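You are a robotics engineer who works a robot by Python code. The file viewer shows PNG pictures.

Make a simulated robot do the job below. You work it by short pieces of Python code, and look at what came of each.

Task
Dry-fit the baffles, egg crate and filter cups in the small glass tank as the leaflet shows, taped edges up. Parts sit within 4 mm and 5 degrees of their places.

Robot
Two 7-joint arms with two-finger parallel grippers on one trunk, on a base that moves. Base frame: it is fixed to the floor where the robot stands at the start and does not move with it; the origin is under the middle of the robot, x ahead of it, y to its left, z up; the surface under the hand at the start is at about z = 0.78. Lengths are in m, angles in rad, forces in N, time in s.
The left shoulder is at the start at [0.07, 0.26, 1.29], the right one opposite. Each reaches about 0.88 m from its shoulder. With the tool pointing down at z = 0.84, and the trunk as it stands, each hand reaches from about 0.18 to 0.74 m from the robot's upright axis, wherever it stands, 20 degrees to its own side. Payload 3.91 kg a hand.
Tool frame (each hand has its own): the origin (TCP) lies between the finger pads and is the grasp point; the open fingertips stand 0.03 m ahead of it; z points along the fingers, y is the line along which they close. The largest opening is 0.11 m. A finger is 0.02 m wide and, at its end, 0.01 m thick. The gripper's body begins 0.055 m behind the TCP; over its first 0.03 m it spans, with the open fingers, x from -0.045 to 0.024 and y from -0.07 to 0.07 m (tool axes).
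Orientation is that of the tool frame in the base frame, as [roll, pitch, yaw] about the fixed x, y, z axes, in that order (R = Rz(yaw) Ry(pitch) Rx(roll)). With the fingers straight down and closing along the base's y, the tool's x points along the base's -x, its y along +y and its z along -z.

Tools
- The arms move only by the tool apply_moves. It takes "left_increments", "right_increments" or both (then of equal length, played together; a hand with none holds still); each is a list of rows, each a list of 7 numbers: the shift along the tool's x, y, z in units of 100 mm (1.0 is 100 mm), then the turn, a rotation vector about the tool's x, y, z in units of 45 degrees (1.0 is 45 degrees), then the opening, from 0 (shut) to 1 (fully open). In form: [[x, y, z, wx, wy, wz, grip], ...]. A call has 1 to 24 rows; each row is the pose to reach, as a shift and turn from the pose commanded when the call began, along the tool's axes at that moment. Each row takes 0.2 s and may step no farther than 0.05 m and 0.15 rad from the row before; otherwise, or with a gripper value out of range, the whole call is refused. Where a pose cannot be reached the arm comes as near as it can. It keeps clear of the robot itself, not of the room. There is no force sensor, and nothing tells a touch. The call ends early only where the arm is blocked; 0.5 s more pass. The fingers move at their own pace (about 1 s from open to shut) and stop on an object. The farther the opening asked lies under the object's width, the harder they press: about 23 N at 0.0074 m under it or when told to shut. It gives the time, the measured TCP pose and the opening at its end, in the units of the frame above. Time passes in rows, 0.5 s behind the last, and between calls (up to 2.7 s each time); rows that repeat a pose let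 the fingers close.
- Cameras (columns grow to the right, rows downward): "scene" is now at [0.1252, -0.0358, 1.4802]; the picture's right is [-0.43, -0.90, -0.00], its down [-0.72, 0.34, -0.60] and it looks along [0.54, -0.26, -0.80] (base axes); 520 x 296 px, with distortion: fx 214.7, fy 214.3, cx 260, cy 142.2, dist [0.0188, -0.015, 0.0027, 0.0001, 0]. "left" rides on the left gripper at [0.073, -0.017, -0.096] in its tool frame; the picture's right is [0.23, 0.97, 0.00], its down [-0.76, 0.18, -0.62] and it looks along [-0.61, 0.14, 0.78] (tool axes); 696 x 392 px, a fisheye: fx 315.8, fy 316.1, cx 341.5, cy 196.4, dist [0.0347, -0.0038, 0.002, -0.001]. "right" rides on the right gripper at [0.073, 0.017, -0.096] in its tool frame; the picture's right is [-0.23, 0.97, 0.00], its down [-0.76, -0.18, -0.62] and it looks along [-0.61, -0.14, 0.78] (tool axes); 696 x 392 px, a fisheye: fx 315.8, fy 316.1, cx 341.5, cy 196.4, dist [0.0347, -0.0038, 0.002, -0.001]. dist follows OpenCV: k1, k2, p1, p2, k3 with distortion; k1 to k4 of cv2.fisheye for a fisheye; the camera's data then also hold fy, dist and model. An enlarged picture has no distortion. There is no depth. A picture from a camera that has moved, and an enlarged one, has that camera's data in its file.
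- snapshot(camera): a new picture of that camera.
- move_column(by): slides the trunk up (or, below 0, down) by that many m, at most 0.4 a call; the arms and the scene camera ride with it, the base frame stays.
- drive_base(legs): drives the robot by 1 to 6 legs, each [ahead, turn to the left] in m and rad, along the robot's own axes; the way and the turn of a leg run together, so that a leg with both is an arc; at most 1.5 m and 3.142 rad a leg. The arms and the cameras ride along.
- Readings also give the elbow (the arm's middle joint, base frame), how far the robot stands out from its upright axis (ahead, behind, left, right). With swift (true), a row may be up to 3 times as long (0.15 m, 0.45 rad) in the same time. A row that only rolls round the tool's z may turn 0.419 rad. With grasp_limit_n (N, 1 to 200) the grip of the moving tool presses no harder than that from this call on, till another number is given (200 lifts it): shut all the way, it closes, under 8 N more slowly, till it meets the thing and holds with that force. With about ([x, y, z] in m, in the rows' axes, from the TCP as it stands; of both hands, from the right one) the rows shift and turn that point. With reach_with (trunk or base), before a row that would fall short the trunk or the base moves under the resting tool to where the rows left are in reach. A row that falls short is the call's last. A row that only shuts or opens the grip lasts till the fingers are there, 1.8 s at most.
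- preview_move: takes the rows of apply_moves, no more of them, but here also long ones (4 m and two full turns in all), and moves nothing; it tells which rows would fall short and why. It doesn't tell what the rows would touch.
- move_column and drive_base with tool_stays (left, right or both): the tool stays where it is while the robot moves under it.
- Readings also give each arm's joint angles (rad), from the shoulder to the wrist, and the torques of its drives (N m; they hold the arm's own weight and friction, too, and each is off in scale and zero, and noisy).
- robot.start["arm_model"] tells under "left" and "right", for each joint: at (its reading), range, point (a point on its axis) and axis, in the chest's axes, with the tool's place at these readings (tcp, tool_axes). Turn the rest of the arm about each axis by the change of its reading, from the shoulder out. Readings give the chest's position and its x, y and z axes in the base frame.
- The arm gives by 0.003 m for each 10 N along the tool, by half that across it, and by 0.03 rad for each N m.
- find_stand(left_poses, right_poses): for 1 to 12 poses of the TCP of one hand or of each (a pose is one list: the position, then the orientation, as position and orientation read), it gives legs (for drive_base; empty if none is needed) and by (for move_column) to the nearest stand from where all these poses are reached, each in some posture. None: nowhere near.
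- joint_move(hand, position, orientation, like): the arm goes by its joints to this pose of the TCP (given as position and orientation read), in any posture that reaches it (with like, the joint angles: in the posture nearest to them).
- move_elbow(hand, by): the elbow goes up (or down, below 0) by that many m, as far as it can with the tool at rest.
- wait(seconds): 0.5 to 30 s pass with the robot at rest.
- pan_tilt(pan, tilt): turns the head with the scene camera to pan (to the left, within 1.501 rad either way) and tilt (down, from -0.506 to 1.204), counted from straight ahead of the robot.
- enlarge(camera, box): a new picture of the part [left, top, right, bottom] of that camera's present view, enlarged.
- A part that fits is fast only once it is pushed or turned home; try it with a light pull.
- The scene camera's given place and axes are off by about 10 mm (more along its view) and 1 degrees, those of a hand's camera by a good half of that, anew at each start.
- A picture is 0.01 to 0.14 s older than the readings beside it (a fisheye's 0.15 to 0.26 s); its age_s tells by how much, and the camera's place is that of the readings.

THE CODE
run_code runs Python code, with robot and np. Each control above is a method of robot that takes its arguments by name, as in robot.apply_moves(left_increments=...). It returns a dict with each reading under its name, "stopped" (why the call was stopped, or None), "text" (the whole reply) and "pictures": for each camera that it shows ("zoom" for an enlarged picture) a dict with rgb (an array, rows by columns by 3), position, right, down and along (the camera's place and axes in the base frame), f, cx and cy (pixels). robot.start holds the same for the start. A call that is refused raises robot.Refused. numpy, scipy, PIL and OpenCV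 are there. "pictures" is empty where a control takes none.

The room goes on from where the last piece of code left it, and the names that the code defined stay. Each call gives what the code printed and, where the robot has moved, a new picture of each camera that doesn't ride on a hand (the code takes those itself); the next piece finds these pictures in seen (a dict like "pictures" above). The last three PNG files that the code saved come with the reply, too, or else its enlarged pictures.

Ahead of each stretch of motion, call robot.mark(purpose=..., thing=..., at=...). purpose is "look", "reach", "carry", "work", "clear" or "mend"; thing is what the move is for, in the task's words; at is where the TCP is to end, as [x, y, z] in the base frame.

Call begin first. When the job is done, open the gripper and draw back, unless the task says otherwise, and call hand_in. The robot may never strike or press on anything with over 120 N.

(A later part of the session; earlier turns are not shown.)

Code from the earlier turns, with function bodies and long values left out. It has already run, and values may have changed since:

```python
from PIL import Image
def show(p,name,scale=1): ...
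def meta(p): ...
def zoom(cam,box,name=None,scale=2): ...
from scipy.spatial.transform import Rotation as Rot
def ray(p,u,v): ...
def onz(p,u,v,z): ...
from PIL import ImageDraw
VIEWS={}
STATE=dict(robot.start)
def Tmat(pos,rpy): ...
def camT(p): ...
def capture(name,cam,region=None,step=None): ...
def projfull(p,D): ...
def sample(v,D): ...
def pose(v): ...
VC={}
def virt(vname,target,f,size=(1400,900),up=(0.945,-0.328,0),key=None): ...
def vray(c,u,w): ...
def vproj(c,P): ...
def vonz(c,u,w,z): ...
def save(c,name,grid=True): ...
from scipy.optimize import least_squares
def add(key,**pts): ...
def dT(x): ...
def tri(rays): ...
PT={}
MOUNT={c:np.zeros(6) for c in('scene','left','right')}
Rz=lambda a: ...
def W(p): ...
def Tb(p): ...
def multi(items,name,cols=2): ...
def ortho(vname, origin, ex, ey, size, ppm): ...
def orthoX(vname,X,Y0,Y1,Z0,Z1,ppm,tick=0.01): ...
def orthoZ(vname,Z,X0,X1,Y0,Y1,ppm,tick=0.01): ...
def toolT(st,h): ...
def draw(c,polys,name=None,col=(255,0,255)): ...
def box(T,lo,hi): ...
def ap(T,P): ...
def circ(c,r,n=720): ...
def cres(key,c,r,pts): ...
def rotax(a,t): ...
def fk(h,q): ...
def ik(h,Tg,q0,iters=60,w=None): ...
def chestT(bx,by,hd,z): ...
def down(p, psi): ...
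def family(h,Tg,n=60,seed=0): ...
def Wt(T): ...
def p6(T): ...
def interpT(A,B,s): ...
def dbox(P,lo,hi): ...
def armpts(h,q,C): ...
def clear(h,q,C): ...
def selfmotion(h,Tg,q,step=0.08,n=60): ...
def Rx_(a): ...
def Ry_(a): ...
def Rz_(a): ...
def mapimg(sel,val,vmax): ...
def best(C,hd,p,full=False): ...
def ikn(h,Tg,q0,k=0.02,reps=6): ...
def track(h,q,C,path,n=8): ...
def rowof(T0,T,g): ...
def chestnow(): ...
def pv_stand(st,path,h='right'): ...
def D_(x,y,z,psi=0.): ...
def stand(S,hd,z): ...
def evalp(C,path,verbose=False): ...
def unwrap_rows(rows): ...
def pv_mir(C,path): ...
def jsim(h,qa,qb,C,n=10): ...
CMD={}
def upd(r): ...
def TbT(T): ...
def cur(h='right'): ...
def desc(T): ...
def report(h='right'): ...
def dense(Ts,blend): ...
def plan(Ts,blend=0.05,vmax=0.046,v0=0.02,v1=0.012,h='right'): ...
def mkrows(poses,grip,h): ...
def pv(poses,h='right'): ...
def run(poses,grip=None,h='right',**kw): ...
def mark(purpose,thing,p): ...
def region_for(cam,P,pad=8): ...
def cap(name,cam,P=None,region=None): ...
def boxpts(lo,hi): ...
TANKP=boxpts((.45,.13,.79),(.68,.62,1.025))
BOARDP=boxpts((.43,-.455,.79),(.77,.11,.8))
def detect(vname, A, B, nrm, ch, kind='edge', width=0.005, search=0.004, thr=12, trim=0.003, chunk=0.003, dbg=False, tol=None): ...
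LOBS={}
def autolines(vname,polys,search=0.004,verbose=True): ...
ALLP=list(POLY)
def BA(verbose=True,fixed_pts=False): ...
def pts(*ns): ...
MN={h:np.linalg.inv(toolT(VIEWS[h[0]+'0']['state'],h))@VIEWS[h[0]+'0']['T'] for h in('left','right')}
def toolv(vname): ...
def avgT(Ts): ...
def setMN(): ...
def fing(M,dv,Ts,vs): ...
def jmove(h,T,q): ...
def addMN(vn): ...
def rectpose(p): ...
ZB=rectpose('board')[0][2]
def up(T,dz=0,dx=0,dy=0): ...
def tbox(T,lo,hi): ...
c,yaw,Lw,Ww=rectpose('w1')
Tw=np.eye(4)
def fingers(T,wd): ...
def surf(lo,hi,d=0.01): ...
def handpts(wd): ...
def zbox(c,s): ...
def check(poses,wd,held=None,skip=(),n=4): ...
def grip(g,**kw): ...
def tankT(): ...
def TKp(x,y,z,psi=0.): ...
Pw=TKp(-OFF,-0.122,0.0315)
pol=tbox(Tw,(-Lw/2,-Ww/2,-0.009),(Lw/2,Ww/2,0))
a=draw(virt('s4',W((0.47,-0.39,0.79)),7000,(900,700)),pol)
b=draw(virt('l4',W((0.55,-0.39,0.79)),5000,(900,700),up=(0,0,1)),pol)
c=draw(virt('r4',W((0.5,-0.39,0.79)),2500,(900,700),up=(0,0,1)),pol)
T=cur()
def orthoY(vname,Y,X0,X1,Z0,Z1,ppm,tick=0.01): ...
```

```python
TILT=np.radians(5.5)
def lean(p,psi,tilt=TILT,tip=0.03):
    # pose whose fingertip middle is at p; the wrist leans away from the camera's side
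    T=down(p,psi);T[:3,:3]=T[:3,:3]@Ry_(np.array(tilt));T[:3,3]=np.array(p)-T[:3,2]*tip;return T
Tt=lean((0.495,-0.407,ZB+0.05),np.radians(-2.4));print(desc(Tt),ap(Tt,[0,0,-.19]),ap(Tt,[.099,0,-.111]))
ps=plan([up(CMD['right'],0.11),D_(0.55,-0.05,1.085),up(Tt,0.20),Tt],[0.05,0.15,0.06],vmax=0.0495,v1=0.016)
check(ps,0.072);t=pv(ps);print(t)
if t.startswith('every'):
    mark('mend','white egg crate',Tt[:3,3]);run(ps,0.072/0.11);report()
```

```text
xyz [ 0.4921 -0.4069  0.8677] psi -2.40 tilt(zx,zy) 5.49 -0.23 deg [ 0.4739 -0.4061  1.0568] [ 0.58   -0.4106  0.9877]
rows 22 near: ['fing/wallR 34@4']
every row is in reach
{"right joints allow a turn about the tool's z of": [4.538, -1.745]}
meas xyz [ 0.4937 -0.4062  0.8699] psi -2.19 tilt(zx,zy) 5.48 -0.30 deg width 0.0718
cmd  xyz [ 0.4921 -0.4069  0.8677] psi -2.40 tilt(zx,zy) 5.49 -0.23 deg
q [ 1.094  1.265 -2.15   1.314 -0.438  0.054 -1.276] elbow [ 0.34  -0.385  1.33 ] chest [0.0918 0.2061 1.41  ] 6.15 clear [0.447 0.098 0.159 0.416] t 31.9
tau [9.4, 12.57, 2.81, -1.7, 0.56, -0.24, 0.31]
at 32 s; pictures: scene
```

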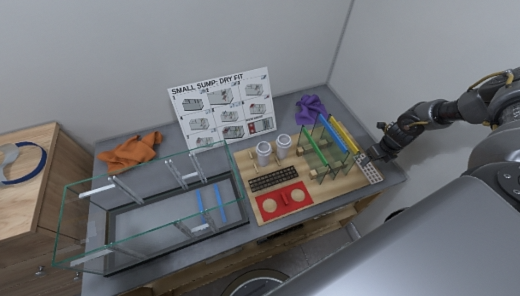

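```python
v=cap('r5','right',region=(100,0,600,280));addMN('r5')
v=cap('s5','scene',boxpts((.40,-.47,.78),(.78,-.3,.81)))
ALLP=[p for p in ALLP if p!='w1']
autolines('r5',['board'],0.003);autolines('s5',['board'],0.003)
orthoZ('r5',0.7974,0.40,0.60,-0.47,-0.34,5000).save('a.png');orthoZ('s5',0.7974,0.40,0.60,-0.47,-0.34,5000).save('b.png')
```

```text
r5 bFR-bFL 79/183 [1.9 1.8]; bBR-bFR 26/109 [0.5 0.4]
s5 bBL-bBR 34/183 [-0.3 -0.1]; bBR-bFR 98/109 [-0.  -0.1]
at 32 s; pictures: a.png, b.png
```

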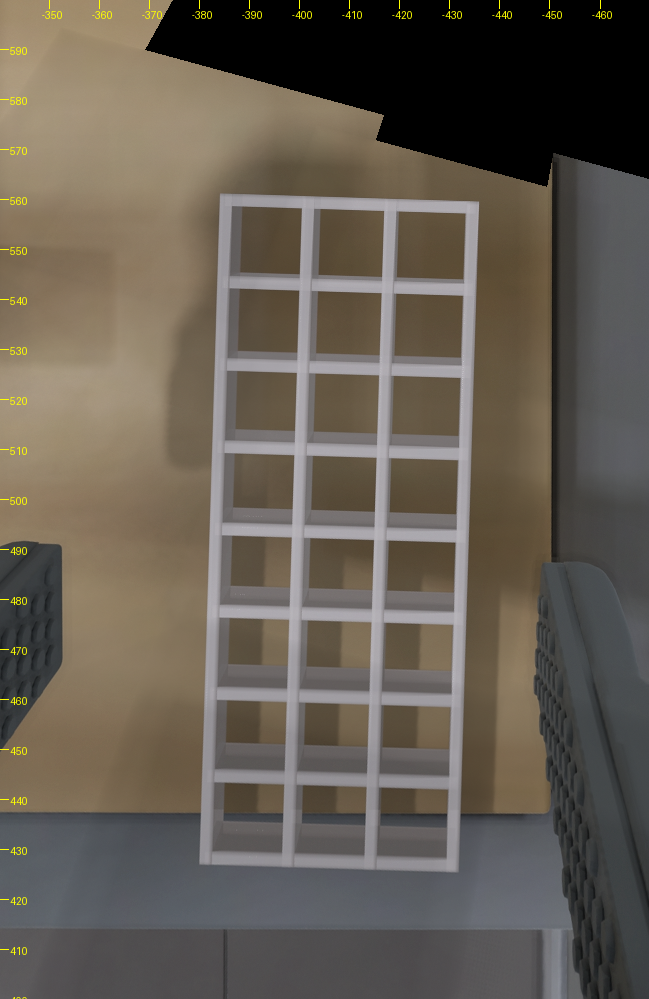

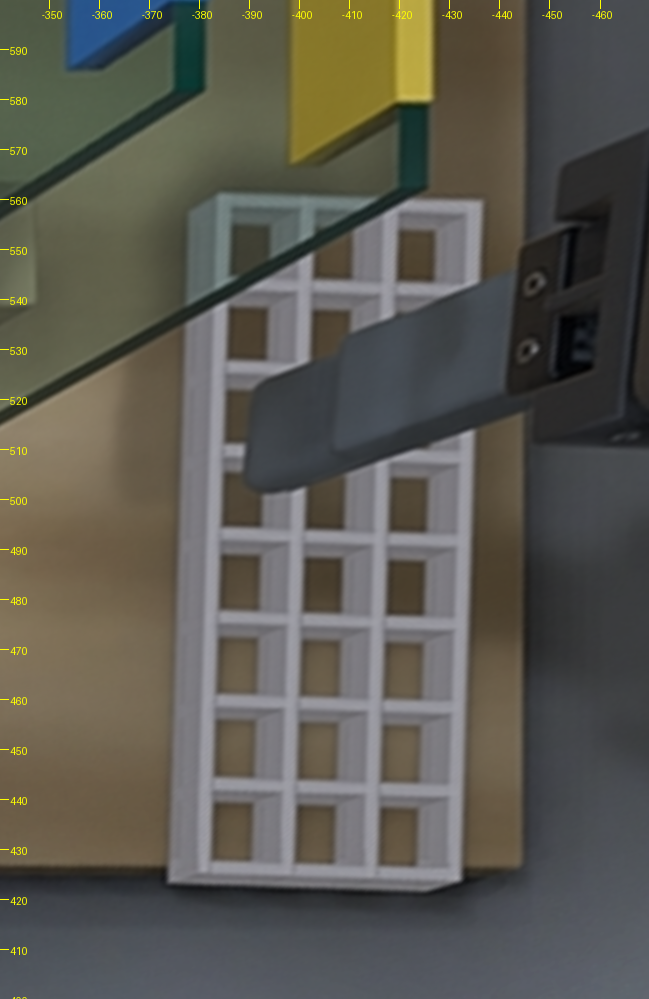

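```python
G=lean((0.492,-0.408,ZB+0.0014),np.radians(-1.75))
ps=plan([G],v1=0.004);mark('mend','white egg crate',G[:3,3]);run(ps);report()
grip(0.0,grasp_limit_n=12);report()
v=cap('r6','right',region=(200,0,500,260))
ps=plan([up(G,0.025)],v0=0.008,v1=0.004);mark('carry','white egg crate',Pw[:3,3]);run(ps);report()
v=cap('r7','right',region=(200,0,500,260))
v=cap('s7','scene',boxpts((.40,-.47,.78),(.6,-.34,.86)))
def camvirt(vn,ptool,f,size,key=None):
    # virtual view fixed in the tool frame
    v=VIEWS[vn];Tm=MN[v['cam']]@dT(MOUNT[v['cam']]);z=np.array(ptool)-Tm[:3,3];z/=np.linalg.norm(z);x=np.cross(z,[1,0,0]);x/=np.linalg.norm(x);y=np.cross(z,x)
    Rv=Tm[:3,:3].T@np.array([x,y,z]).T;Wd,H=size;uu,vv=np.meshgrid(np.arange(Wd),np.arange(H))
    c=dict(view=vn,R=Rv,f=f,cx=Wd/2,cy=H/2,img=sample(v,np.stack([(uu-Wd/2)/f,(vv-H/2)/f,np.ones_like(uu,float)],-1)@Rv.T))
    if key: VC[key]=c
    return c
multi([camvirt('r6',(0.01,0,.025),1000,(800,1000)),camvirt('r7',(0.01,0,.025),1000,(800,1000))],'a.png')
save(virt('s7',W(ap(cur(),[0,0,.02])),6000,(1200,800),up=(0,0,1)),'b.png')
```

```text
{"right joints allow a turn about the tool's z of": [4.712, -1.92]}
meas xyz [ 0.4884 -0.4077  0.8193] psi -1.62 tilt(zx,zy) 5.54 -0.31 deg width 0.0719
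cmd  xyz [ 0.4891 -0.4079  0.8191] psi -1.75 tilt(zx,zy) 5.49 -0.17 deg
q [ 0.941  1.155 -2.142  1.152 -0.311  0.113 -1.244] elbow [ 0.357 -0.366  1.293] chest [0.0913 0.2062 1.41  ] 6.15 clear [0.44  0.096 0.159 0.424] t 33.1
tau [8.84, 15.17, 2.14, -2.23, 0.55, 0.07, 0.25]
{"right joints allow a turn about the tool's z of": [4.712, -1.92]}
width 0.0518
meas xyz [ 0.4885 -0.4078  0.8192] psi -1.62 tilt(zx,zy) 5.55 -0.19 deg width 0.0518
cmd  xyz [ 0.4891 -0.4079  0.8191] psi -1.75 tilt(zx,zy) 5.49 -0.17 deg
q [ 0.941  1.154 -2.142  1.15  -0.312  0.115 -1.244] elbow [ 0.357 -0.366  1.293] chest [0.0913 0.206  1.41  ] 6.16 clear [0.44  0.096 0.159 0.424] t 34.6
tau [9.89, 14.5, 2.19, -2.01, 0.54, -0.24, 0.3]
{"right joints allow a turn about the tool's z of": [4.538, -1.92]}
meas xyz [ 0.4891 -0.407   0.8436] psi -1.62 tilt(zx,zy) 5.55 -0.19 deg width 0.052
cmd  xyz [ 0.4891 -0.4079  0.8441] psi -1.75 tilt(zx,zy) 5.49 -0.17 deg
q [ 1.009  1.216 -2.138  1.239 -0.372  0.082 -1.271] elbow [ 0.347 -0.377  1.313] chest [0.0915 0.2059 1.41  ] 6.16 clear [0.444 0.096 0.159 0.428] t 35.6
tau [9.13, 14.34, 2.74, -1.9, 0.49, -0.05, 0.21]
at 36 s; pictures: scene, a.png, b.png
```

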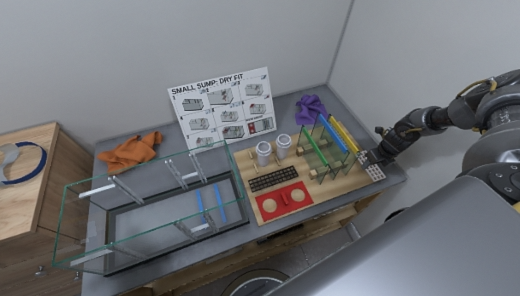

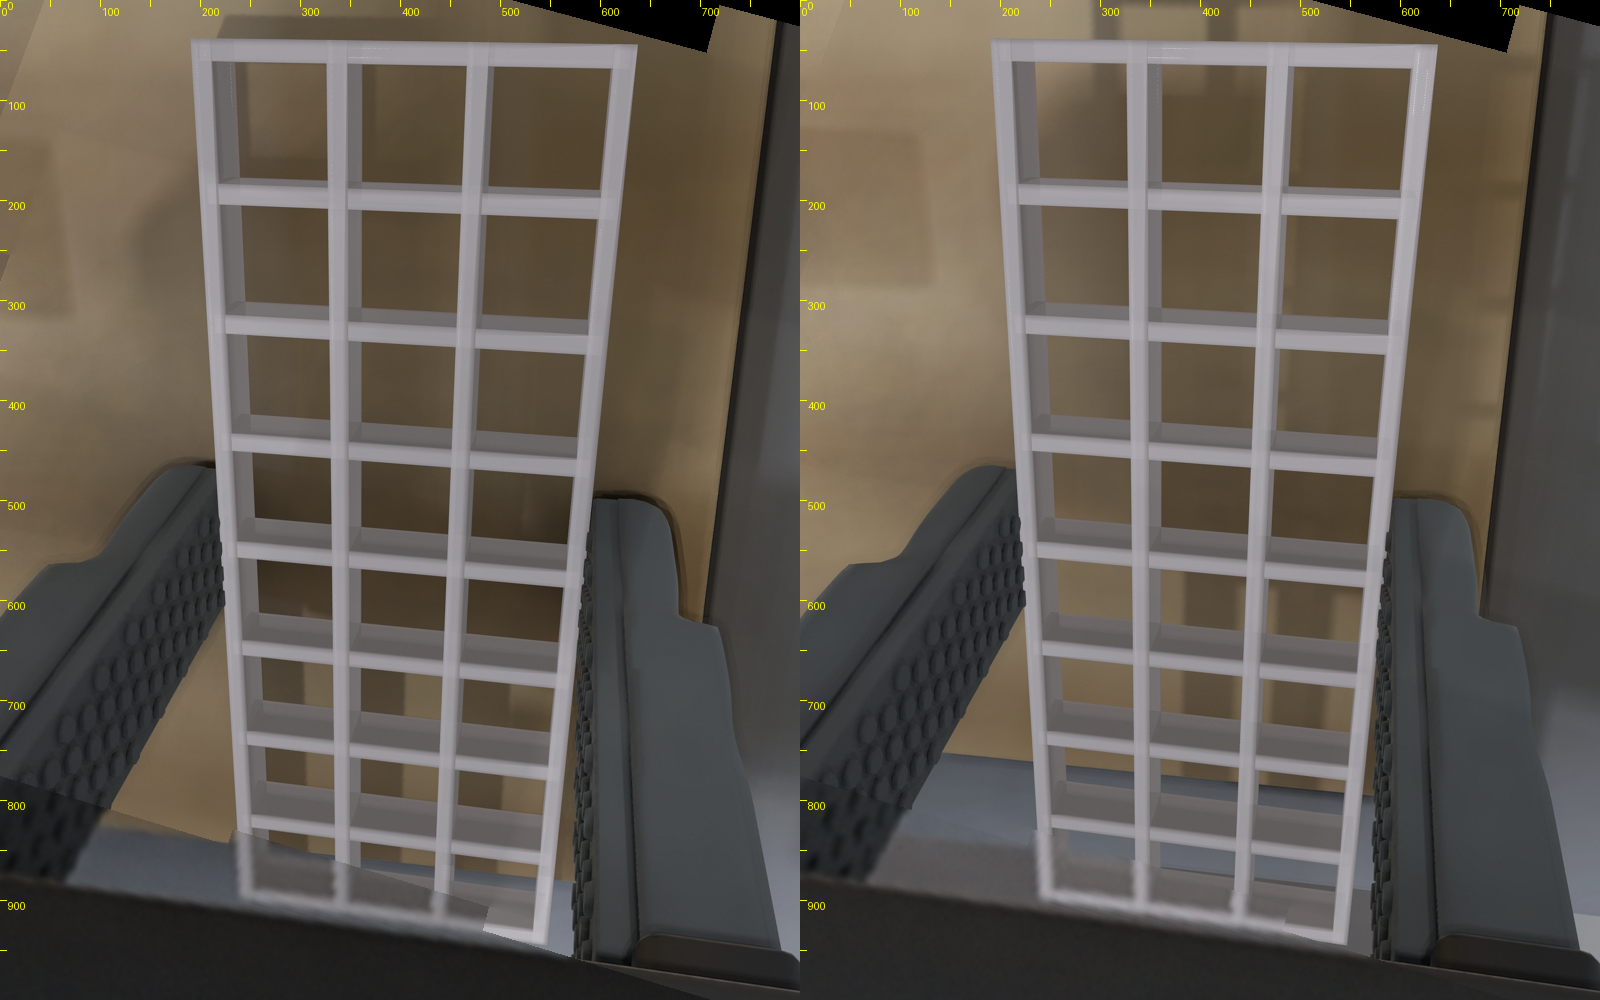

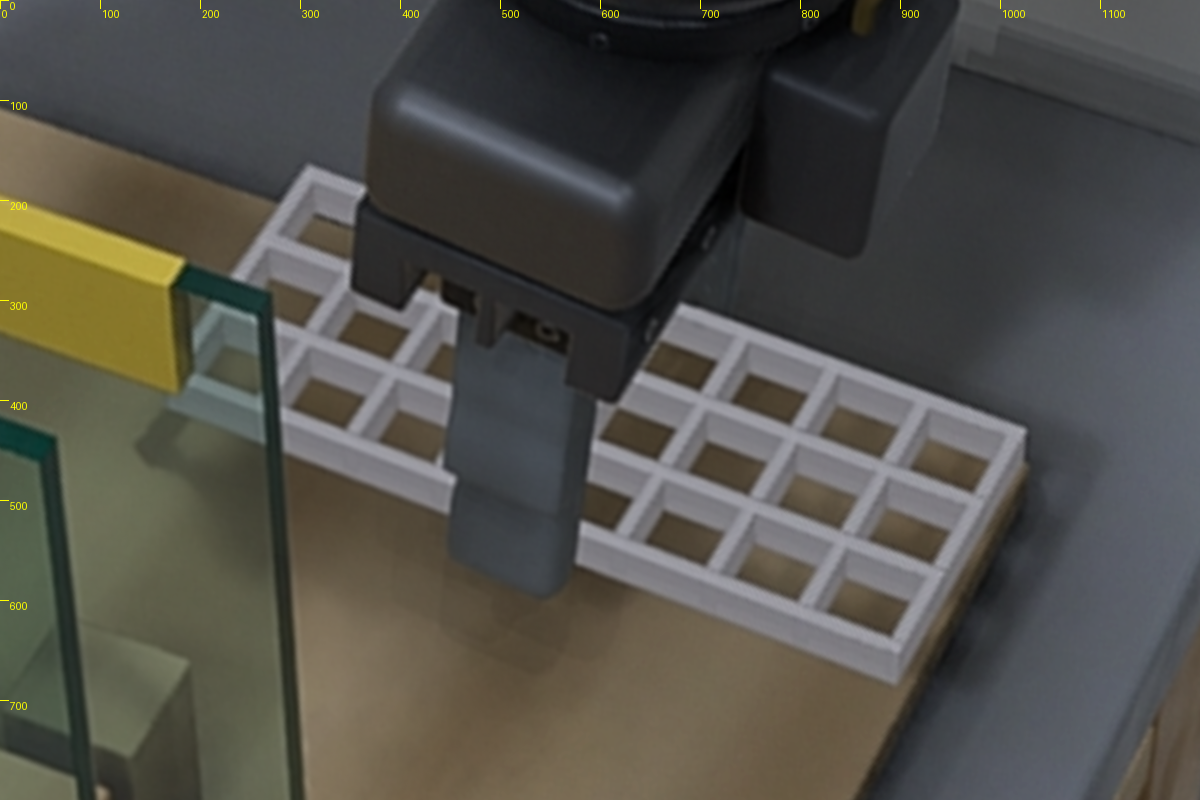

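```python
TK=tankT();ZF=TK[2,3]-0.0004;YAW=np.arctan2(TK[1,0],TK[0,0])
def tk(x,y,z): p=ap(TK,[x,y,0]);p[2]=ZF+z;return p
Pw=lean(tk(0,-0.122,0.0014),YAW);print(desc(Pw))
HELD=((-.069,-.0263,.016),(.069,.0263,.038))
ps=plan([up(G,0.245),lean((0.555,-0.05,1.06),YAW),up(Pw,0.27),up(Pw,0.09)],[0.06,0.15,0.04],vmax=0.0495,v0=0.015,v1=0.012)
check(ps,0.052,HELD)
if len(ps)<=24:
    t=pv(ps);print(t)
    if t.startswith('every'):
        mark('carry','white egg crate',Pw[:3,3]);run(ps);report()
```

```text
xyz [0.5651 0.2545 0.8217] psi -0.20 tilt(zx,zy) 5.49 -0.02 deg
rows 24 near: ['cam/railB255 8@23', 'cam/wallB 16@22', 'held/ledgeF 23@23', 'held/ledgeB 24@23', 'held/railF255 26@19', 'held/wallR 27@15', 'held/railB255 28@19', 'held/wallF 34@19']
every row is in reach
{"right joints allow a turn about the tool's z of": [3.316, -3.316]}
meas xyz [0.565  0.2544 0.9108] psi -0.24 tilt(zx,zy) 5.15 -0.11 deg width 0.052
cmd  xyz [0.5651 0.2545 0.9117] psi -0.20 tilt(zx,zy) 5.49 -0.02 deg
q [ 1.344 -0.103 -2.126  1.337 -1.011 -0.194  0.016] elbow [0.54  0.061 1.303] chest [0.0908 0.207  1.4029] 6.16 clear [0.046 0.446 0.159 0.298] t 40.8
tau [20.71, -1.38, 4.49, 0.01, 0.43, -0.31, 0.28]
at 41 s; pictures: scene
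```

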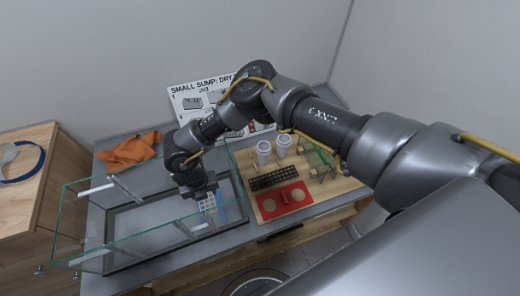

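```python
def locate(vn,polys=('rim','tR','tL'),search=0.004,sig=(0.0015,0.003),verbose=True):
    v=VIEWS[vn]
    for it in range(2):
        autolines(vn,polys,search if it==0 else 0.002,False)
        ks=[k for k in LOBS if k[0]==vn]
        def res(x):
            T=v['T']@dT(x)@dT(MOUNT[v['cam']]);r=[]
            for k in ks:
                nn=np.cross(PT[k[1]]-T[:3,3],PT[k[2]]-T[:3,3]);nn/=np.linalg.norm(nn)
                r+=[(T[:3,:3]@d)@nn*1800/(0.6 if LOBS[k]['n']>8 else 1.2) for d in LOBS[k]['rays']]
            return np.r_[r,x[:3]/sig[0],x[3:]/sig[1]]
        s=least_squares(res,np.zeros(6),x_scale=0.001,loss='soft_l1',f_scale=1.5)
        v['dv']=s.x;v['Tc']=v['T']@dT(s.x)@dT(MOUNT[v['cam']])
    if verbose: print(vn,len(ks),'lines; dv',(s.x*1000).round(1),'max res',np.abs(s.fun[:-6]).max().round(1) if ks else None)
    if not KEEP:
        for k in ks: LOBS.pop(k)
KEEP=False
def toolof(vn): v=VIEWS[vn];return TbT(pose(v)@np.linalg.inv(MN[v['cam']]@dT(MOUNT[v['cam']])))
def fitobj(T0,edges,vns,prior=(.003,.003,.003,.03,.03,.03),search=0.003,verbose=True):
    # T0: object pose (table frame); edges: (A,B,inward normal,channel,kind,width,rule) in the object frame
    T=T0.copy();x=np.zeros(6)
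    for it in range(2):
        obs=[]
        for vn in vns:
            o=ap(np.linalg.inv(T),Tb(pose(VIEWS[vn])[:3,3]))
            for e in edges:
                A,B,n,ch,kind,wd,rule=e
                if rule and not rule(o): continue
                r=detect(vn,W(ap(T,A)),W(ap(T,B)),W(T[:3,:3]@np.array(n,float)),ch,kind,width=wd,search=search if it==0 else 0.0015,thr=10)
                if r: obs.append((vn,A,B,r))
        def res(x):
            Tx=T0@dT(x);r=[]
            for vn,A,B,d in obs:
                Tc=pose(VIEWS[vn]);nn=np.cross(W(ap(Tx,A))-Tc[:3,3],W(ap(Tx,B))-Tc[:3,3]);dist=np.linalg.norm(W(ap(Tx,A))-Tc[:3,3]);nn/=np.linalg.norm(nn)
                r+=[(Tc[:3,:3]@ray_)@nn/np.hypot(0.0003,0.00015/dist) for ray_ in d['rays']]
            return np.r_[r,x/np.array(prior)]
        s=least_squares(res,x,x_scale=0.001,loss='soft_l1',f_scale=1.5);x=s.x;T=T0@dT(x)
    if verbose:
        sd=np.sqrt(np.diag(np.linalg.inv(s.jac.T@s.jac)))
        print('fit',[(o[0],edges.index([e for e in edges if e[0] is o[1] and e[1] is o[2]][0]),o[3]['n'],s.fun[2*i:2*i+2].round(1).tolist()) for i,o in enumerate(obs)]);print(' d',(x*1000).round(1),'sd',(sd*1000).round(1))
    return T
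def rect_edges(Lx,Ly,ch,sil=True):
    a,b=Lx/2,Ly/2;out=[]
    for A,B,n in(([a,-b,0],[a,b,0],[-1,0,0]),([-a,-b,0],[-a,b,0],[1,0,0]),([-a,b,0],[a,b,0],[0,-1,0]),([-a,-b,0],[a,-b,0],[0,1,0])):
        out.append((A,B,n,ch,'edge',0,(lambda o,A=A,n=n:(o-np.array(A))@np.array(n)>0.001) if sil else None))
    return out
def rel(T):
    D=np.linalg.inv(TK)@T;e=Rot.from_matrix(D[:3,:3]).as_euler('xyz',degrees=True);return 'tank xyz mm %s rpy deg %s'%((D[:3,3]*1000).round(1),e.round(2))
v=cap('r8','right',region=(120,0,600,280));v=cap('l8','left',boxpts((.46,.14,.79),(.68,.4,1.02)));v=cap('s8','scene',boxpts((.46,.14,.79),(.68,.45,1.02)))
for vn in('r8','l8','s8'): locate(vn)
print('tool by camera',desc(toolof('r8')))
Tc0=np.eye(4);Tc0[:3,:3]=Rz(YAW);Tc0[:3,3]=tk(0,-.122,0.0996)
orthoZ('r8',Tc0[2,3],0.48,0.66,0.2,0.31,5000).save('a.png')
orthoY('l8',0.255,0.44,0.70,0.78,1.10,4000).save('b.png')
save(virt('s8',W(Tc0[:3,3]),4000,(1000,1000)),'c.png')
print(pv(plan([Pw],v1=0.004)))
```

```text
r8 5 lines; dv [-1.   1.4 -1.8 -0.3 -1.3  0.1] max res 28.3
l8 11 lines; dv [-0.   0.5 -0.1  0.3 -0.1  0.7] max res 0.6
s8 9 lines; dv [-0.1  0.3 -0.1  0.3  0.4  0.2] max res 1.0
tool by camera xyz [0.5651 0.2538 0.9134] psi -0.21 tilt(zx,zy) 5.24 -0.07 deg
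every row is in reach
at 41 s; pictures: scene, a.png, b.png, c.png
```

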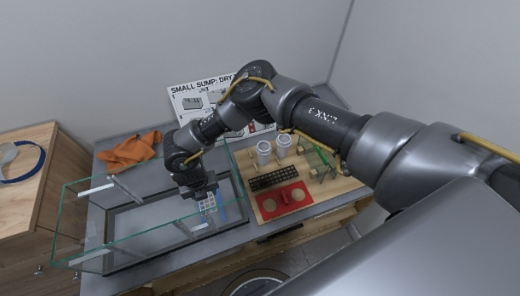

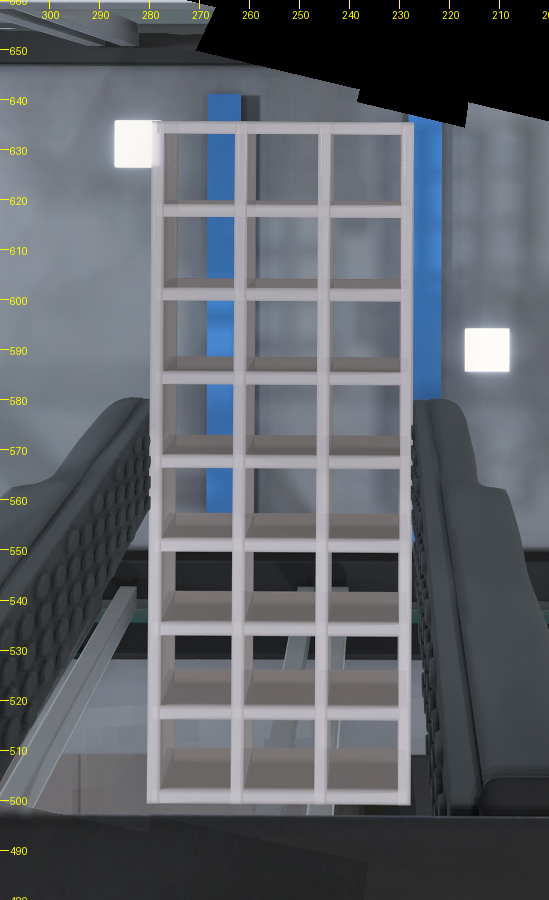

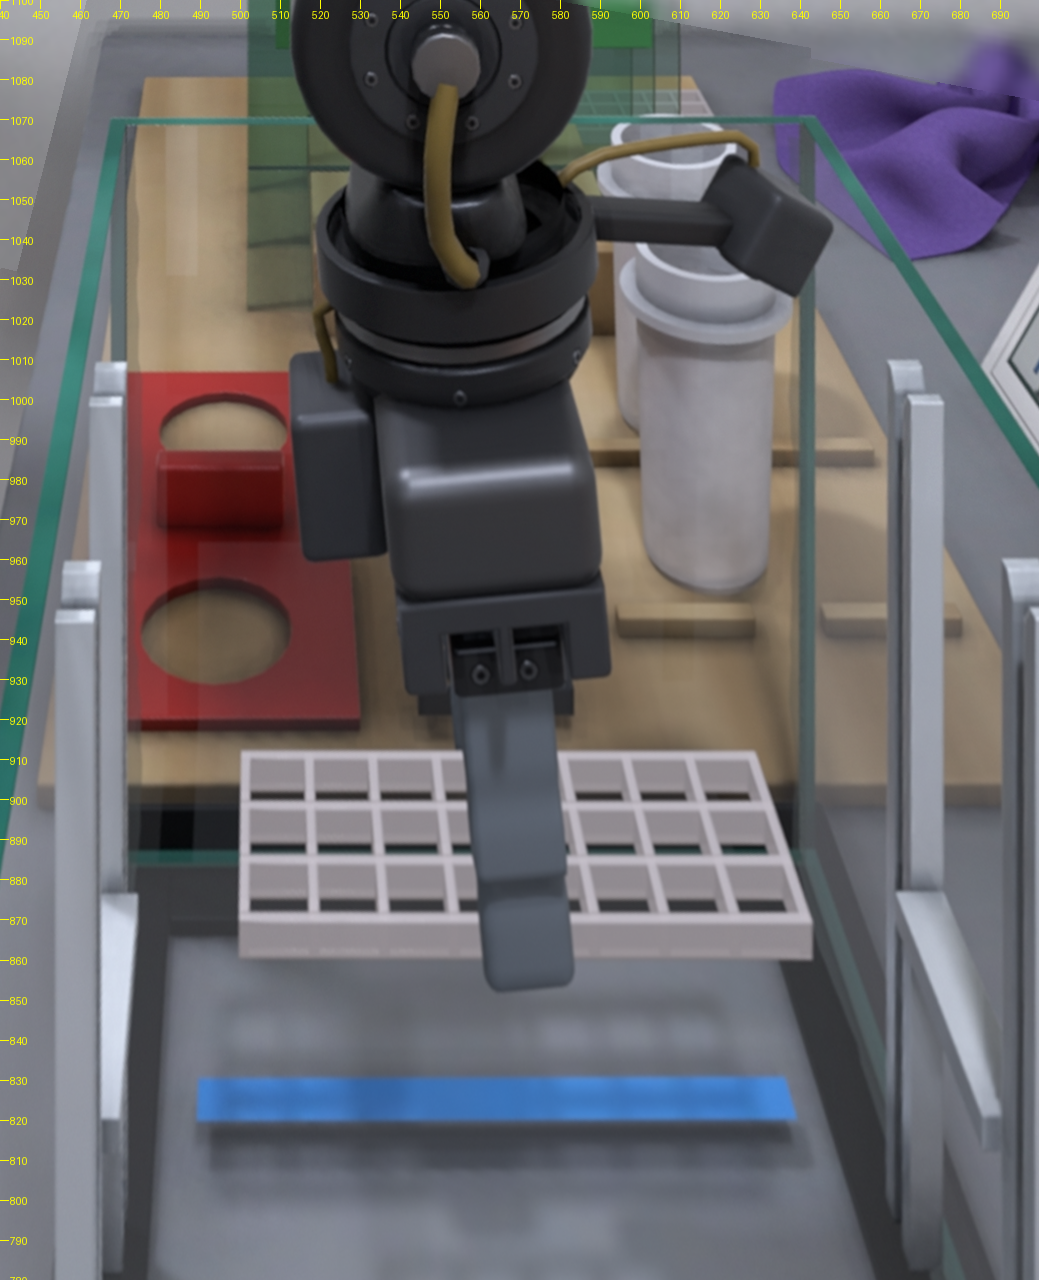

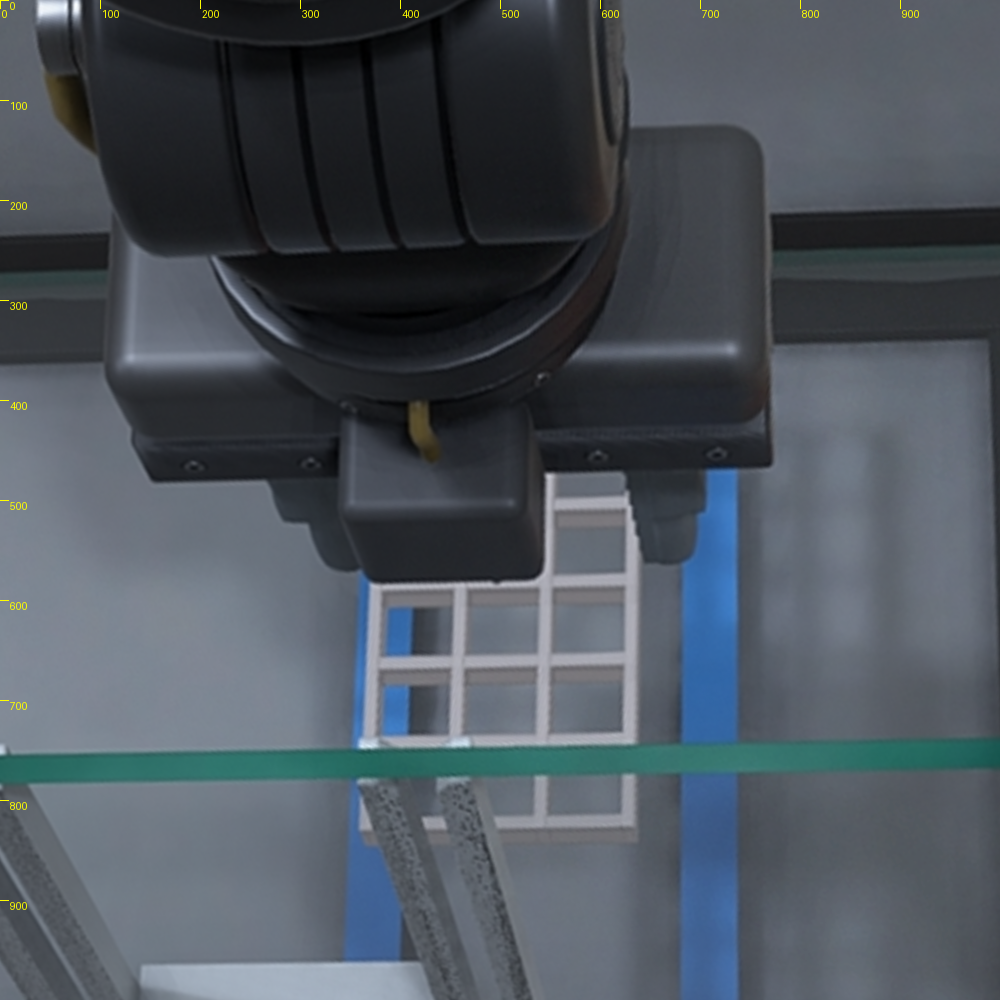

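```python
Pw2=up(Pw,0.0002,0.0004,0.0006)
ps=plan([Pw2],v0=0.015,v1=0.004);mark('carry','white egg crate',Pw2[:3,3]);run(ps);report()
v=cap('r9','right',region=(150,0,560,280));v=cap('l9','left',boxpts((.46,.14,.79),(.68,.4,1.02)))
locate('r9',('tR','tL'));locate('l9')
Tc0[:3,3]=tk(0,-.122,0.0098)
WE=rect_edges(.1361,.0526,'lum')
Tcr=fitobj(Tc0,rect_edges(.1361,.0526,'lum'),['r9','l9']);print(rel(Tcr))
orthoZ('r9',ZF+0.0098,0.47,0.66,0.2,0.31,5000).save('a.png')
orthoY('l9',0.2812,0.44,0.70,0.76,1.10,4000).save('b.png')
```

```text
{"right joints allow a turn about the tool's z of": [5.061, -2.967]}
meas xyz [0.5662 0.2559 0.8224] psi -0.30 tilt(zx,zy) 5.55 -0.06 deg width 0.052
cmd  xyz [0.5655 0.2551 0.8219] psi -0.20 tilt(zx,zy) 5.49 -0.02 deg
q [ 1.121 -0.154 -2.14   1.002 -0.908 -0.227 -0.222] elbow [0.5   0.071 1.23 ] chest [0.0903 0.2057 1.4056] 6.15 clear [0.037 0.445 0.159 0.247] t 42.2
tau [18.03, -5.04, 3.64, -0.77, 0.58, -0.16, 0.26]
r9 6 lines; dv [ 0.9  2.1 -1.5 -1.7  0.8 -1. ] max res 5.9
l9 10 lines; dv [-0.2  0.9  0.1  0.2  0.2  0.9] max res 0.7
fit [('r9', 0, 14, [-0.3, -0.0]), ('r9', 1, 15, [2.4, -0.5]), ('r9', 2, 40, [-0.3, 0.6]), ('r9', 3, 38, [-0.3, -0.8]), ('l9', 0, 15, [-0.8, -0.2]), ('l9', 1, 15, [0.0, 0.6]), ('l9', 3, 31, [2.0, 1.2])]
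 d [  0.6   0.4   0.7 -16.9  -3.3  -1.7] sd [0.1 0.1 0.2 9.5 3.2 1.3]
tank xyz mm [   0.6 -121.6   10.1] rpy deg [-0.97 -0.19 -0.09]
at 42 s; pictures: scene, a.png, b.png
```

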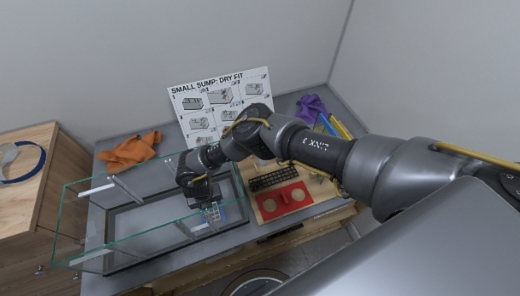

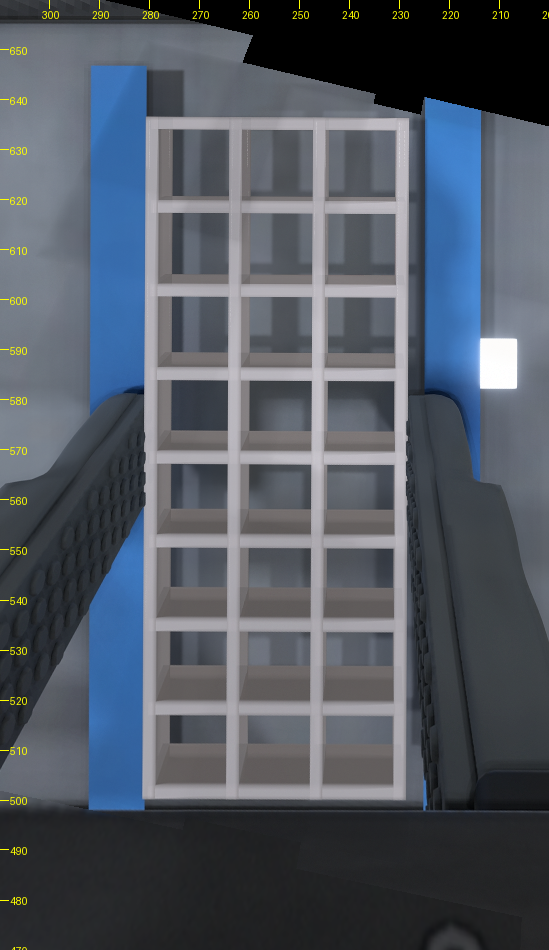

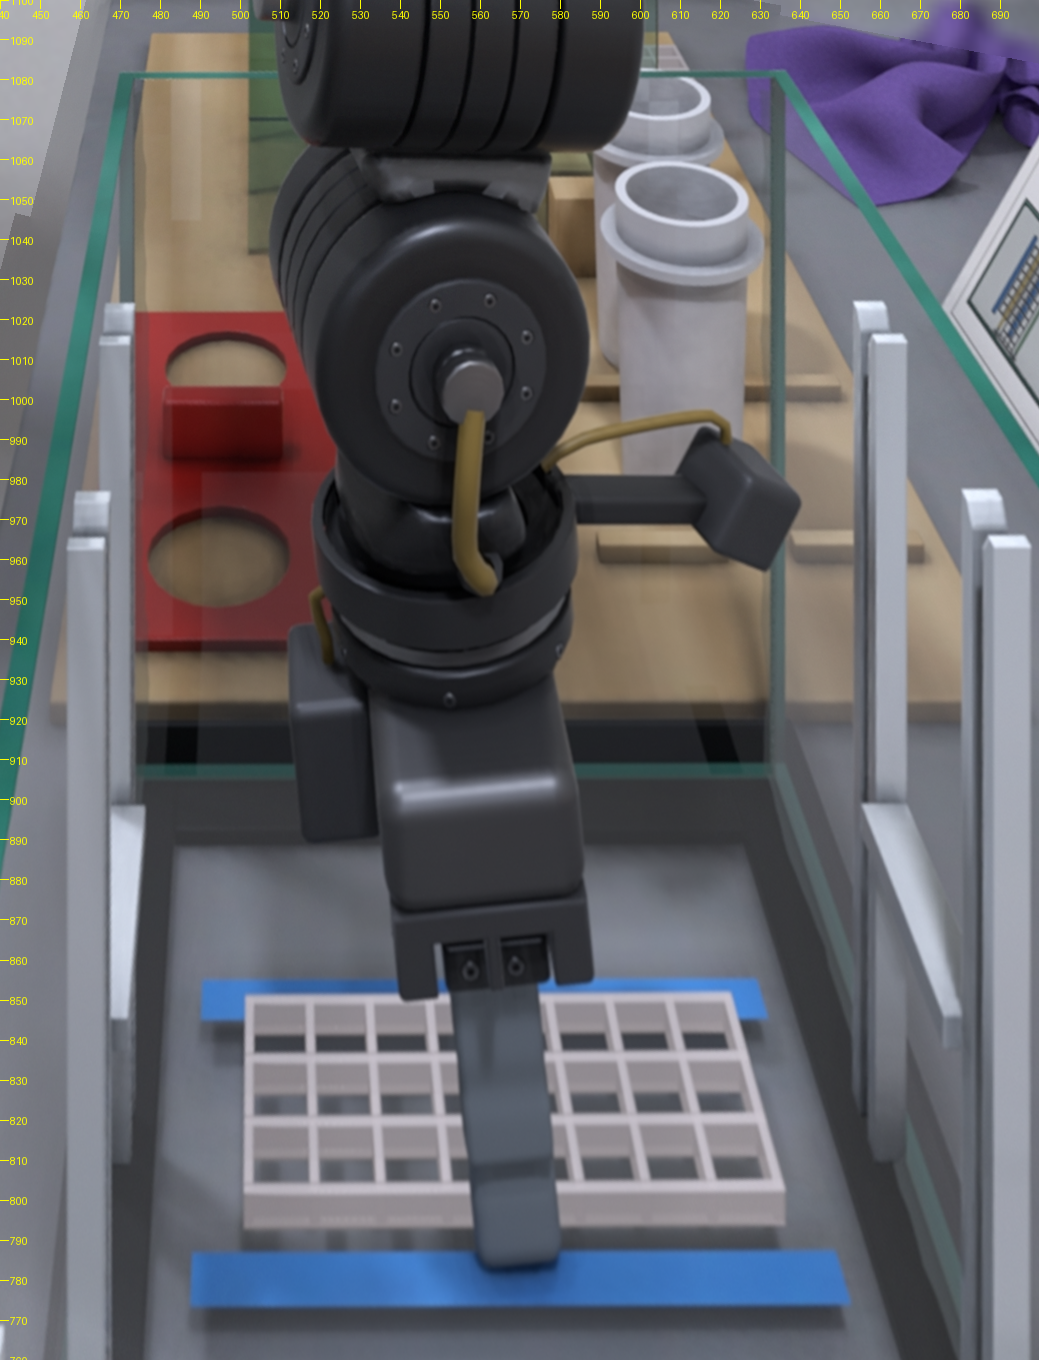

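```python
mark('clear','white egg crate',up(Pw2,0.27)[:3,3]);grip(0.070/0.11)
c,yaw,_,_=rectpose('w2');G=lean((c[0],c[1],ZB+0.0014),yaw);print(desc(G))
ps=plan([up(Pw2,0.275),lean((0.64,-0.05,1.06),YAW),up(G,0.255),up(G,0.115)],[0.04,0.15,0.04],vmax=0.0495,v0=0.015,v1=0.012)
check(ps,0.070)
if len(ps)<=24:
    t=pv(ps);print(t)
    if t.startswith('every'):
        mark('reach','second white egg crate',G[:3,3]);run(ps);report()
```

```text
{"right joints allow a turn about the tool's z of": [5.061, -2.967]}
width 0.0696
xyz [ 0.6929 -0.3833  0.8191] psi -0.91 tilt(zx,zy) 5.49 -0.09 deg
rows 24 near: ['cam/railB255 8@0', 'cam/wallB 16@0', 'fing/ye 26@23', 'body/railF255 29@0', 'body/wallF 35@0', 'body/ye 35@23']
every row is in reach
{"right joints allow a turn about the tool's z of": [4.712, -1.92]}
meas xyz [ 0.6932 -0.3826  0.9332] psi -0.81 tilt(zx,zy) 5.38 0.13 deg width 0.0698
cmd  xyz [ 0.6929 -0.3833  0.9341] psi -0.91 tilt(zx,zy) 5.49 -0.09 deg
q [ 1.281  0.829 -2.168  0.623 -0.761  0.471 -1.365] elbow [ 0.47  -0.277  1.31 ] chest [0.0895 0.2067 1.4053] 6.15 clear [0.408 0.121 0.159 0.398] t 48.0
tau [19.14, 7.43, 2.14, -3.93, 0.54, -0.19, 0.29]
at 48 s; pictures: scene
```

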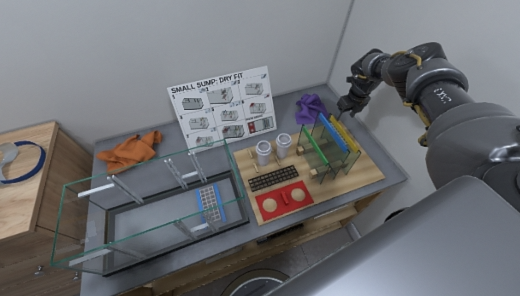

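```python
v=cap('r10','right',region=(100,0,600,280));v=cap('s10','scene',boxpts((.46,.14,.79),(.68,.45,1.02)));v=cap('l10','left',boxpts((.46,.14,.79),(.68,.4,1.02)))
locate('s10');locate('l10');locate('r10',('board','w2'))
Tcr=fitobj(Tc0,rect_edges(.1361,.0526,'white'),['s10','l10'],prior=(.003,.003,.001,.001,.001,.03));print(rel(Tcr))
orthoZ('r10',0.7974,0.60,0.80,-0.45,-0.28,5000).save('a.png')
orthoZ('s10',ZF+0.0098,0.47,0.66,0.2,0.31,5000).save('b.png')
```

```text
s10 11 lines; dv [0.  0.1 0.  0.1 0.1 0.2] max res 0.5
l10 10 lines; dv [ 0.2  0.8  0.2  0.5 -0.1  0.5] max res 0.7
r10 5 lines; dv [-0.4  1.2  0.6  0.2  2.   1.1] max res 0.8
fit [('s10', 0, 15, [0.2, -0.0]), ('s10', 2, 33, [-0.0, 0.0]), ('l10', 0, 14, [-0.4, -0.8]), ('l10', 1, 15, [0.3, 0.7])]
 d [ 0.7  0.5 -1.1 -0.   0.1 -2.5] sd [0.2 0.2 0.5 1.  1.  3.4]
tank xyz mm [   0.7 -121.5    8.3] rpy deg [-0.    0.   -0.14]
at 48 s; pictures: a.png, b.png
```

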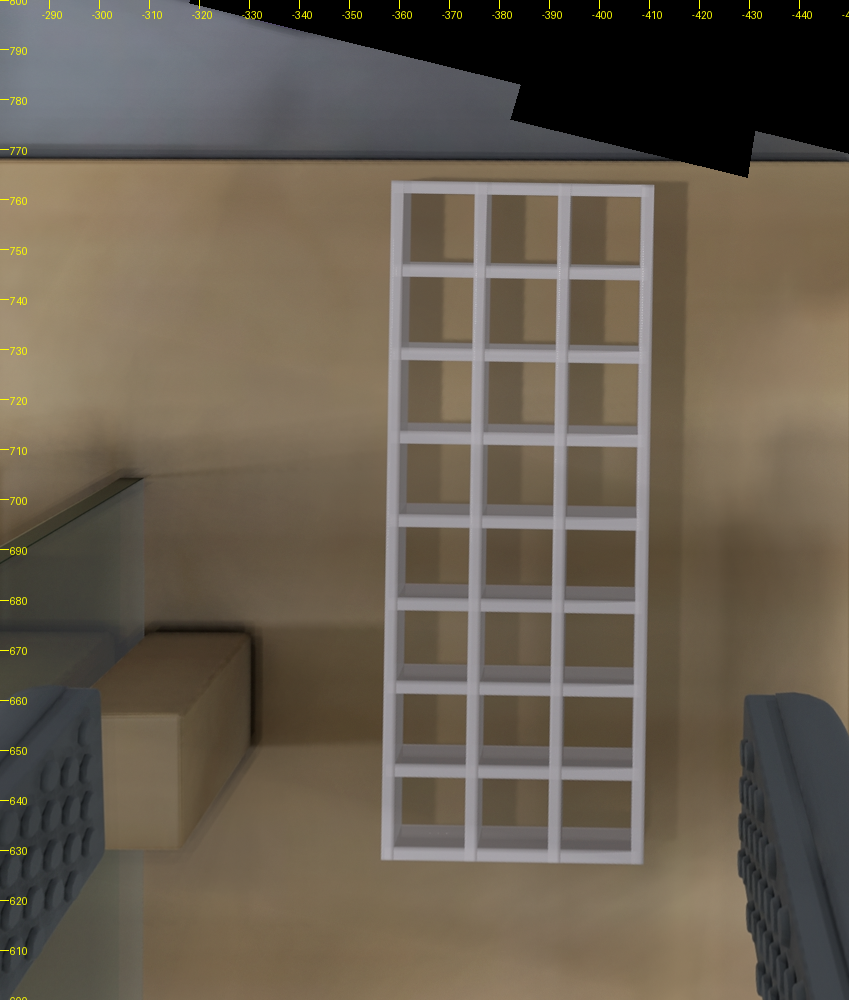

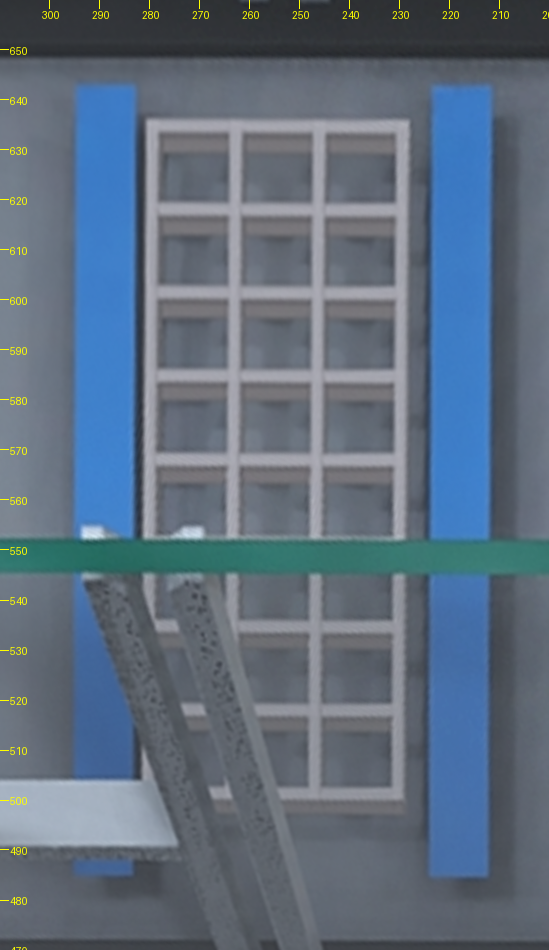

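```python
def column(by):
    r=upd(robot.move_column(by=float(by)))
    for h in CMD: CMD[h]=up(CMD[h],by)
    return r
mark('reach','second white egg crate',G[:3,3])
column(-0.095);report()
ps=plan([G],v0=0.012,v1=0.004);t=pv(ps);print(t)
e=cur()[:3,3]-CMD['right'][:3,3];print('err',e)
if t.startswith('every') and np.abs(e).max()<0.002:
    run(ps);report();grip(0.0,grasp_limit_n=12);report()
    v=cap('r11','right',region=(200,0,500,260));save(camvirt('r11',(0.01,0,.025),1000,(800,1000)),'a.png')
```

```text
meas xyz [ 0.6926 -0.3829  0.8391] psi -0.81 tilt(zx,zy) 5.49 0.13 deg width 0.0698
cmd  xyz [ 0.6929 -0.3833  0.8391] psi -0.91 tilt(zx,zy) 5.49 -0.09 deg
q [ 1.292  0.833 -2.196  0.641 -0.74   0.476 -1.34 ] elbow [ 0.47  -0.275  1.215] chest [0.0899 0.2058 1.3098] 6.16 clear [0.345 0.12  0.159 0.37 ] t 49.7
tau [18.61, 5.73, 1.96, -4.33, 0.65, -0.04, 0.3]
every row is in reach
err [-0.0002  0.0005  0.    ]
{"right joints allow a turn about the tool's z of": [4.538, -1.92]}
meas xyz [ 0.6939 -0.3831  0.819 ] psi -0.70 tilt(zx,zy) 5.49 -0.10 deg width 0.0698
cmd  xyz [ 0.6929 -0.3833  0.8191] psi -0.91 tilt(zx,zy) 5.49 -0.09 deg
q [ 1.225  0.784 -2.21   0.538 -0.695  0.531 -1.328] elbow [ 0.474 -0.264  1.196] chest [0.0902 0.2061 1.3098] 6.16 clear [0.335 0.12  0.159 0.356] t 51.0
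tau [15.68, 7.34, 1.7, -3.78, 0.49, 0.07, 0.3]
{"right joints allow a turn about the tool's z of": [4.538, -1.92]}
width 0.0523
meas xyz [ 0.6927 -0.3811  0.8208] psi -0.70 tilt(zx,zy) 5.78 -0.10 deg width 0.0523
cmd  xyz [ 0.6929 -0.3833  0.8191] psi -0.91 tilt(zx,zy) 5.49 -0.09 deg
q [ 1.227  0.789 -2.201  0.553 -0.695  0.517 -1.328] elbow [ 0.474 -0.268  1.197] chest [0.0903 0.2066 1.3087] 6.15 clear [0.335 0.122 0.159 0.365] t 52.4
tau [16.63, 6.55, 1.77, -3.3, 0.37, -0.21, 0.27]
at 52 s; pictures: scene, a.png
```

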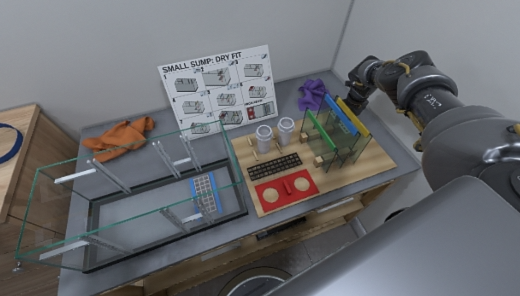

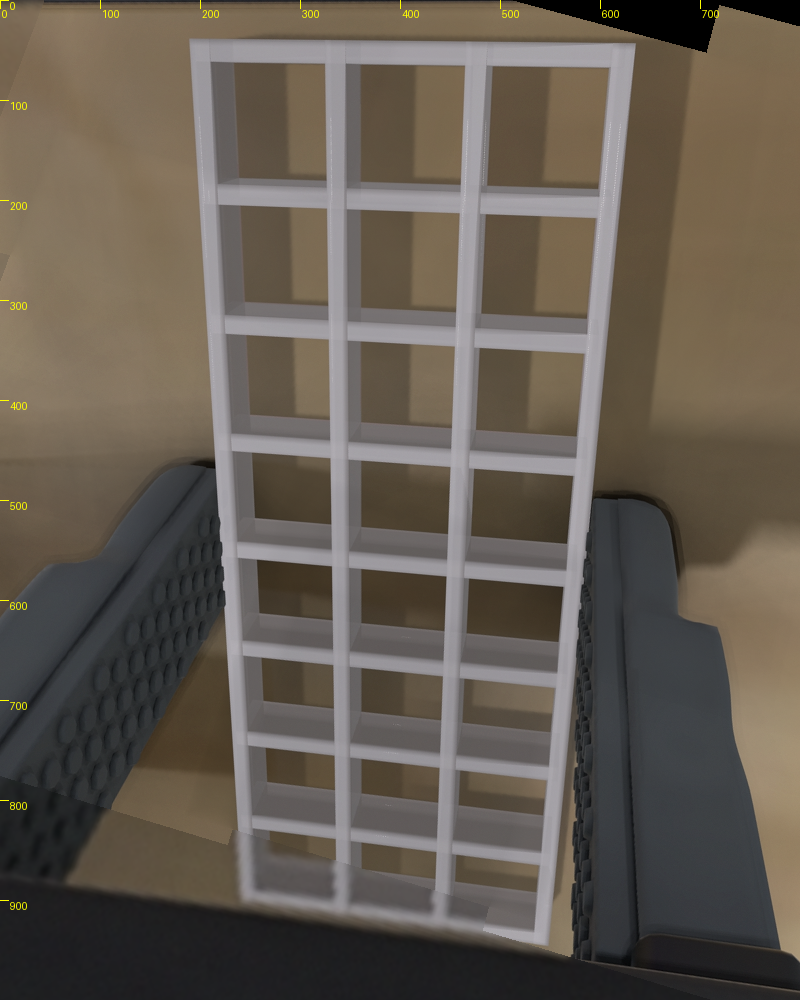

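```python
Pw=lean(tk(0.0003,-0.1218,0.0098+0.0014),YAW)
mark('carry','second white egg crate',Pw[:3,3])
column(0.095);report()
v=cap('r12','right',region=(200,0,500,260));save(camvirt('r12',(0.01,0,.025),1000,(800,1000)),'a.png')
d=np.abs(camvirt('r12',(0.01,0,.025),1000,(800,1000))['img'].astype(int)-camvirt('r11',(0.01,0,.025),1000,(800,1000))['img']).mean()
ps=plan([up(G,0.255),lean((0.64,-0.05,1.06),YAW),up(Pw,0.262),up(Pw,0.012)],[0.04,0.15,0.04],vmax=0.0495,v0=0.018,v1=0.008)
check(ps,0.052,HELD)
if STATE['right_width']>0.05 and len(ps)<=24:
    t=pv(ps);print(t)
    if t.startswith('every'): run(ps);report()
```

```text
meas xyz [ 0.6929 -0.3829  0.9126] psi -0.64 tilt(zx,zy) 5.55 -0.15 deg width 0.0518
cmd  xyz [ 0.6929 -0.3833  0.9141] psi -0.91 tilt(zx,zy) 5.49 -0.09 deg
q [ 1.232  0.798 -2.19   0.569 -0.703  0.503 -1.333] elbow [ 0.476 -0.269  1.291] chest [0.091  0.2066 1.4034] 6.16 clear [0.397 0.122 0.159 0.376] t 54.1
tau [19.27, 8.03, 1.47, -4.39, 0.42, -0.08, 0.25]
rows 25 near: ['cam/railB255 8@21', 'cam/wallB 16@21', 'held/ledgeF 23@21', 'held/ledgeB 23@21', 'body/ye 24@0', 'held/railF255 27@18', 'held/railB255 27@18', 'held/wallR 28@14', 'body/railF255 30@24', 'held/wallF 34@18']
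at 54 s; pictures: scene, a.png
```

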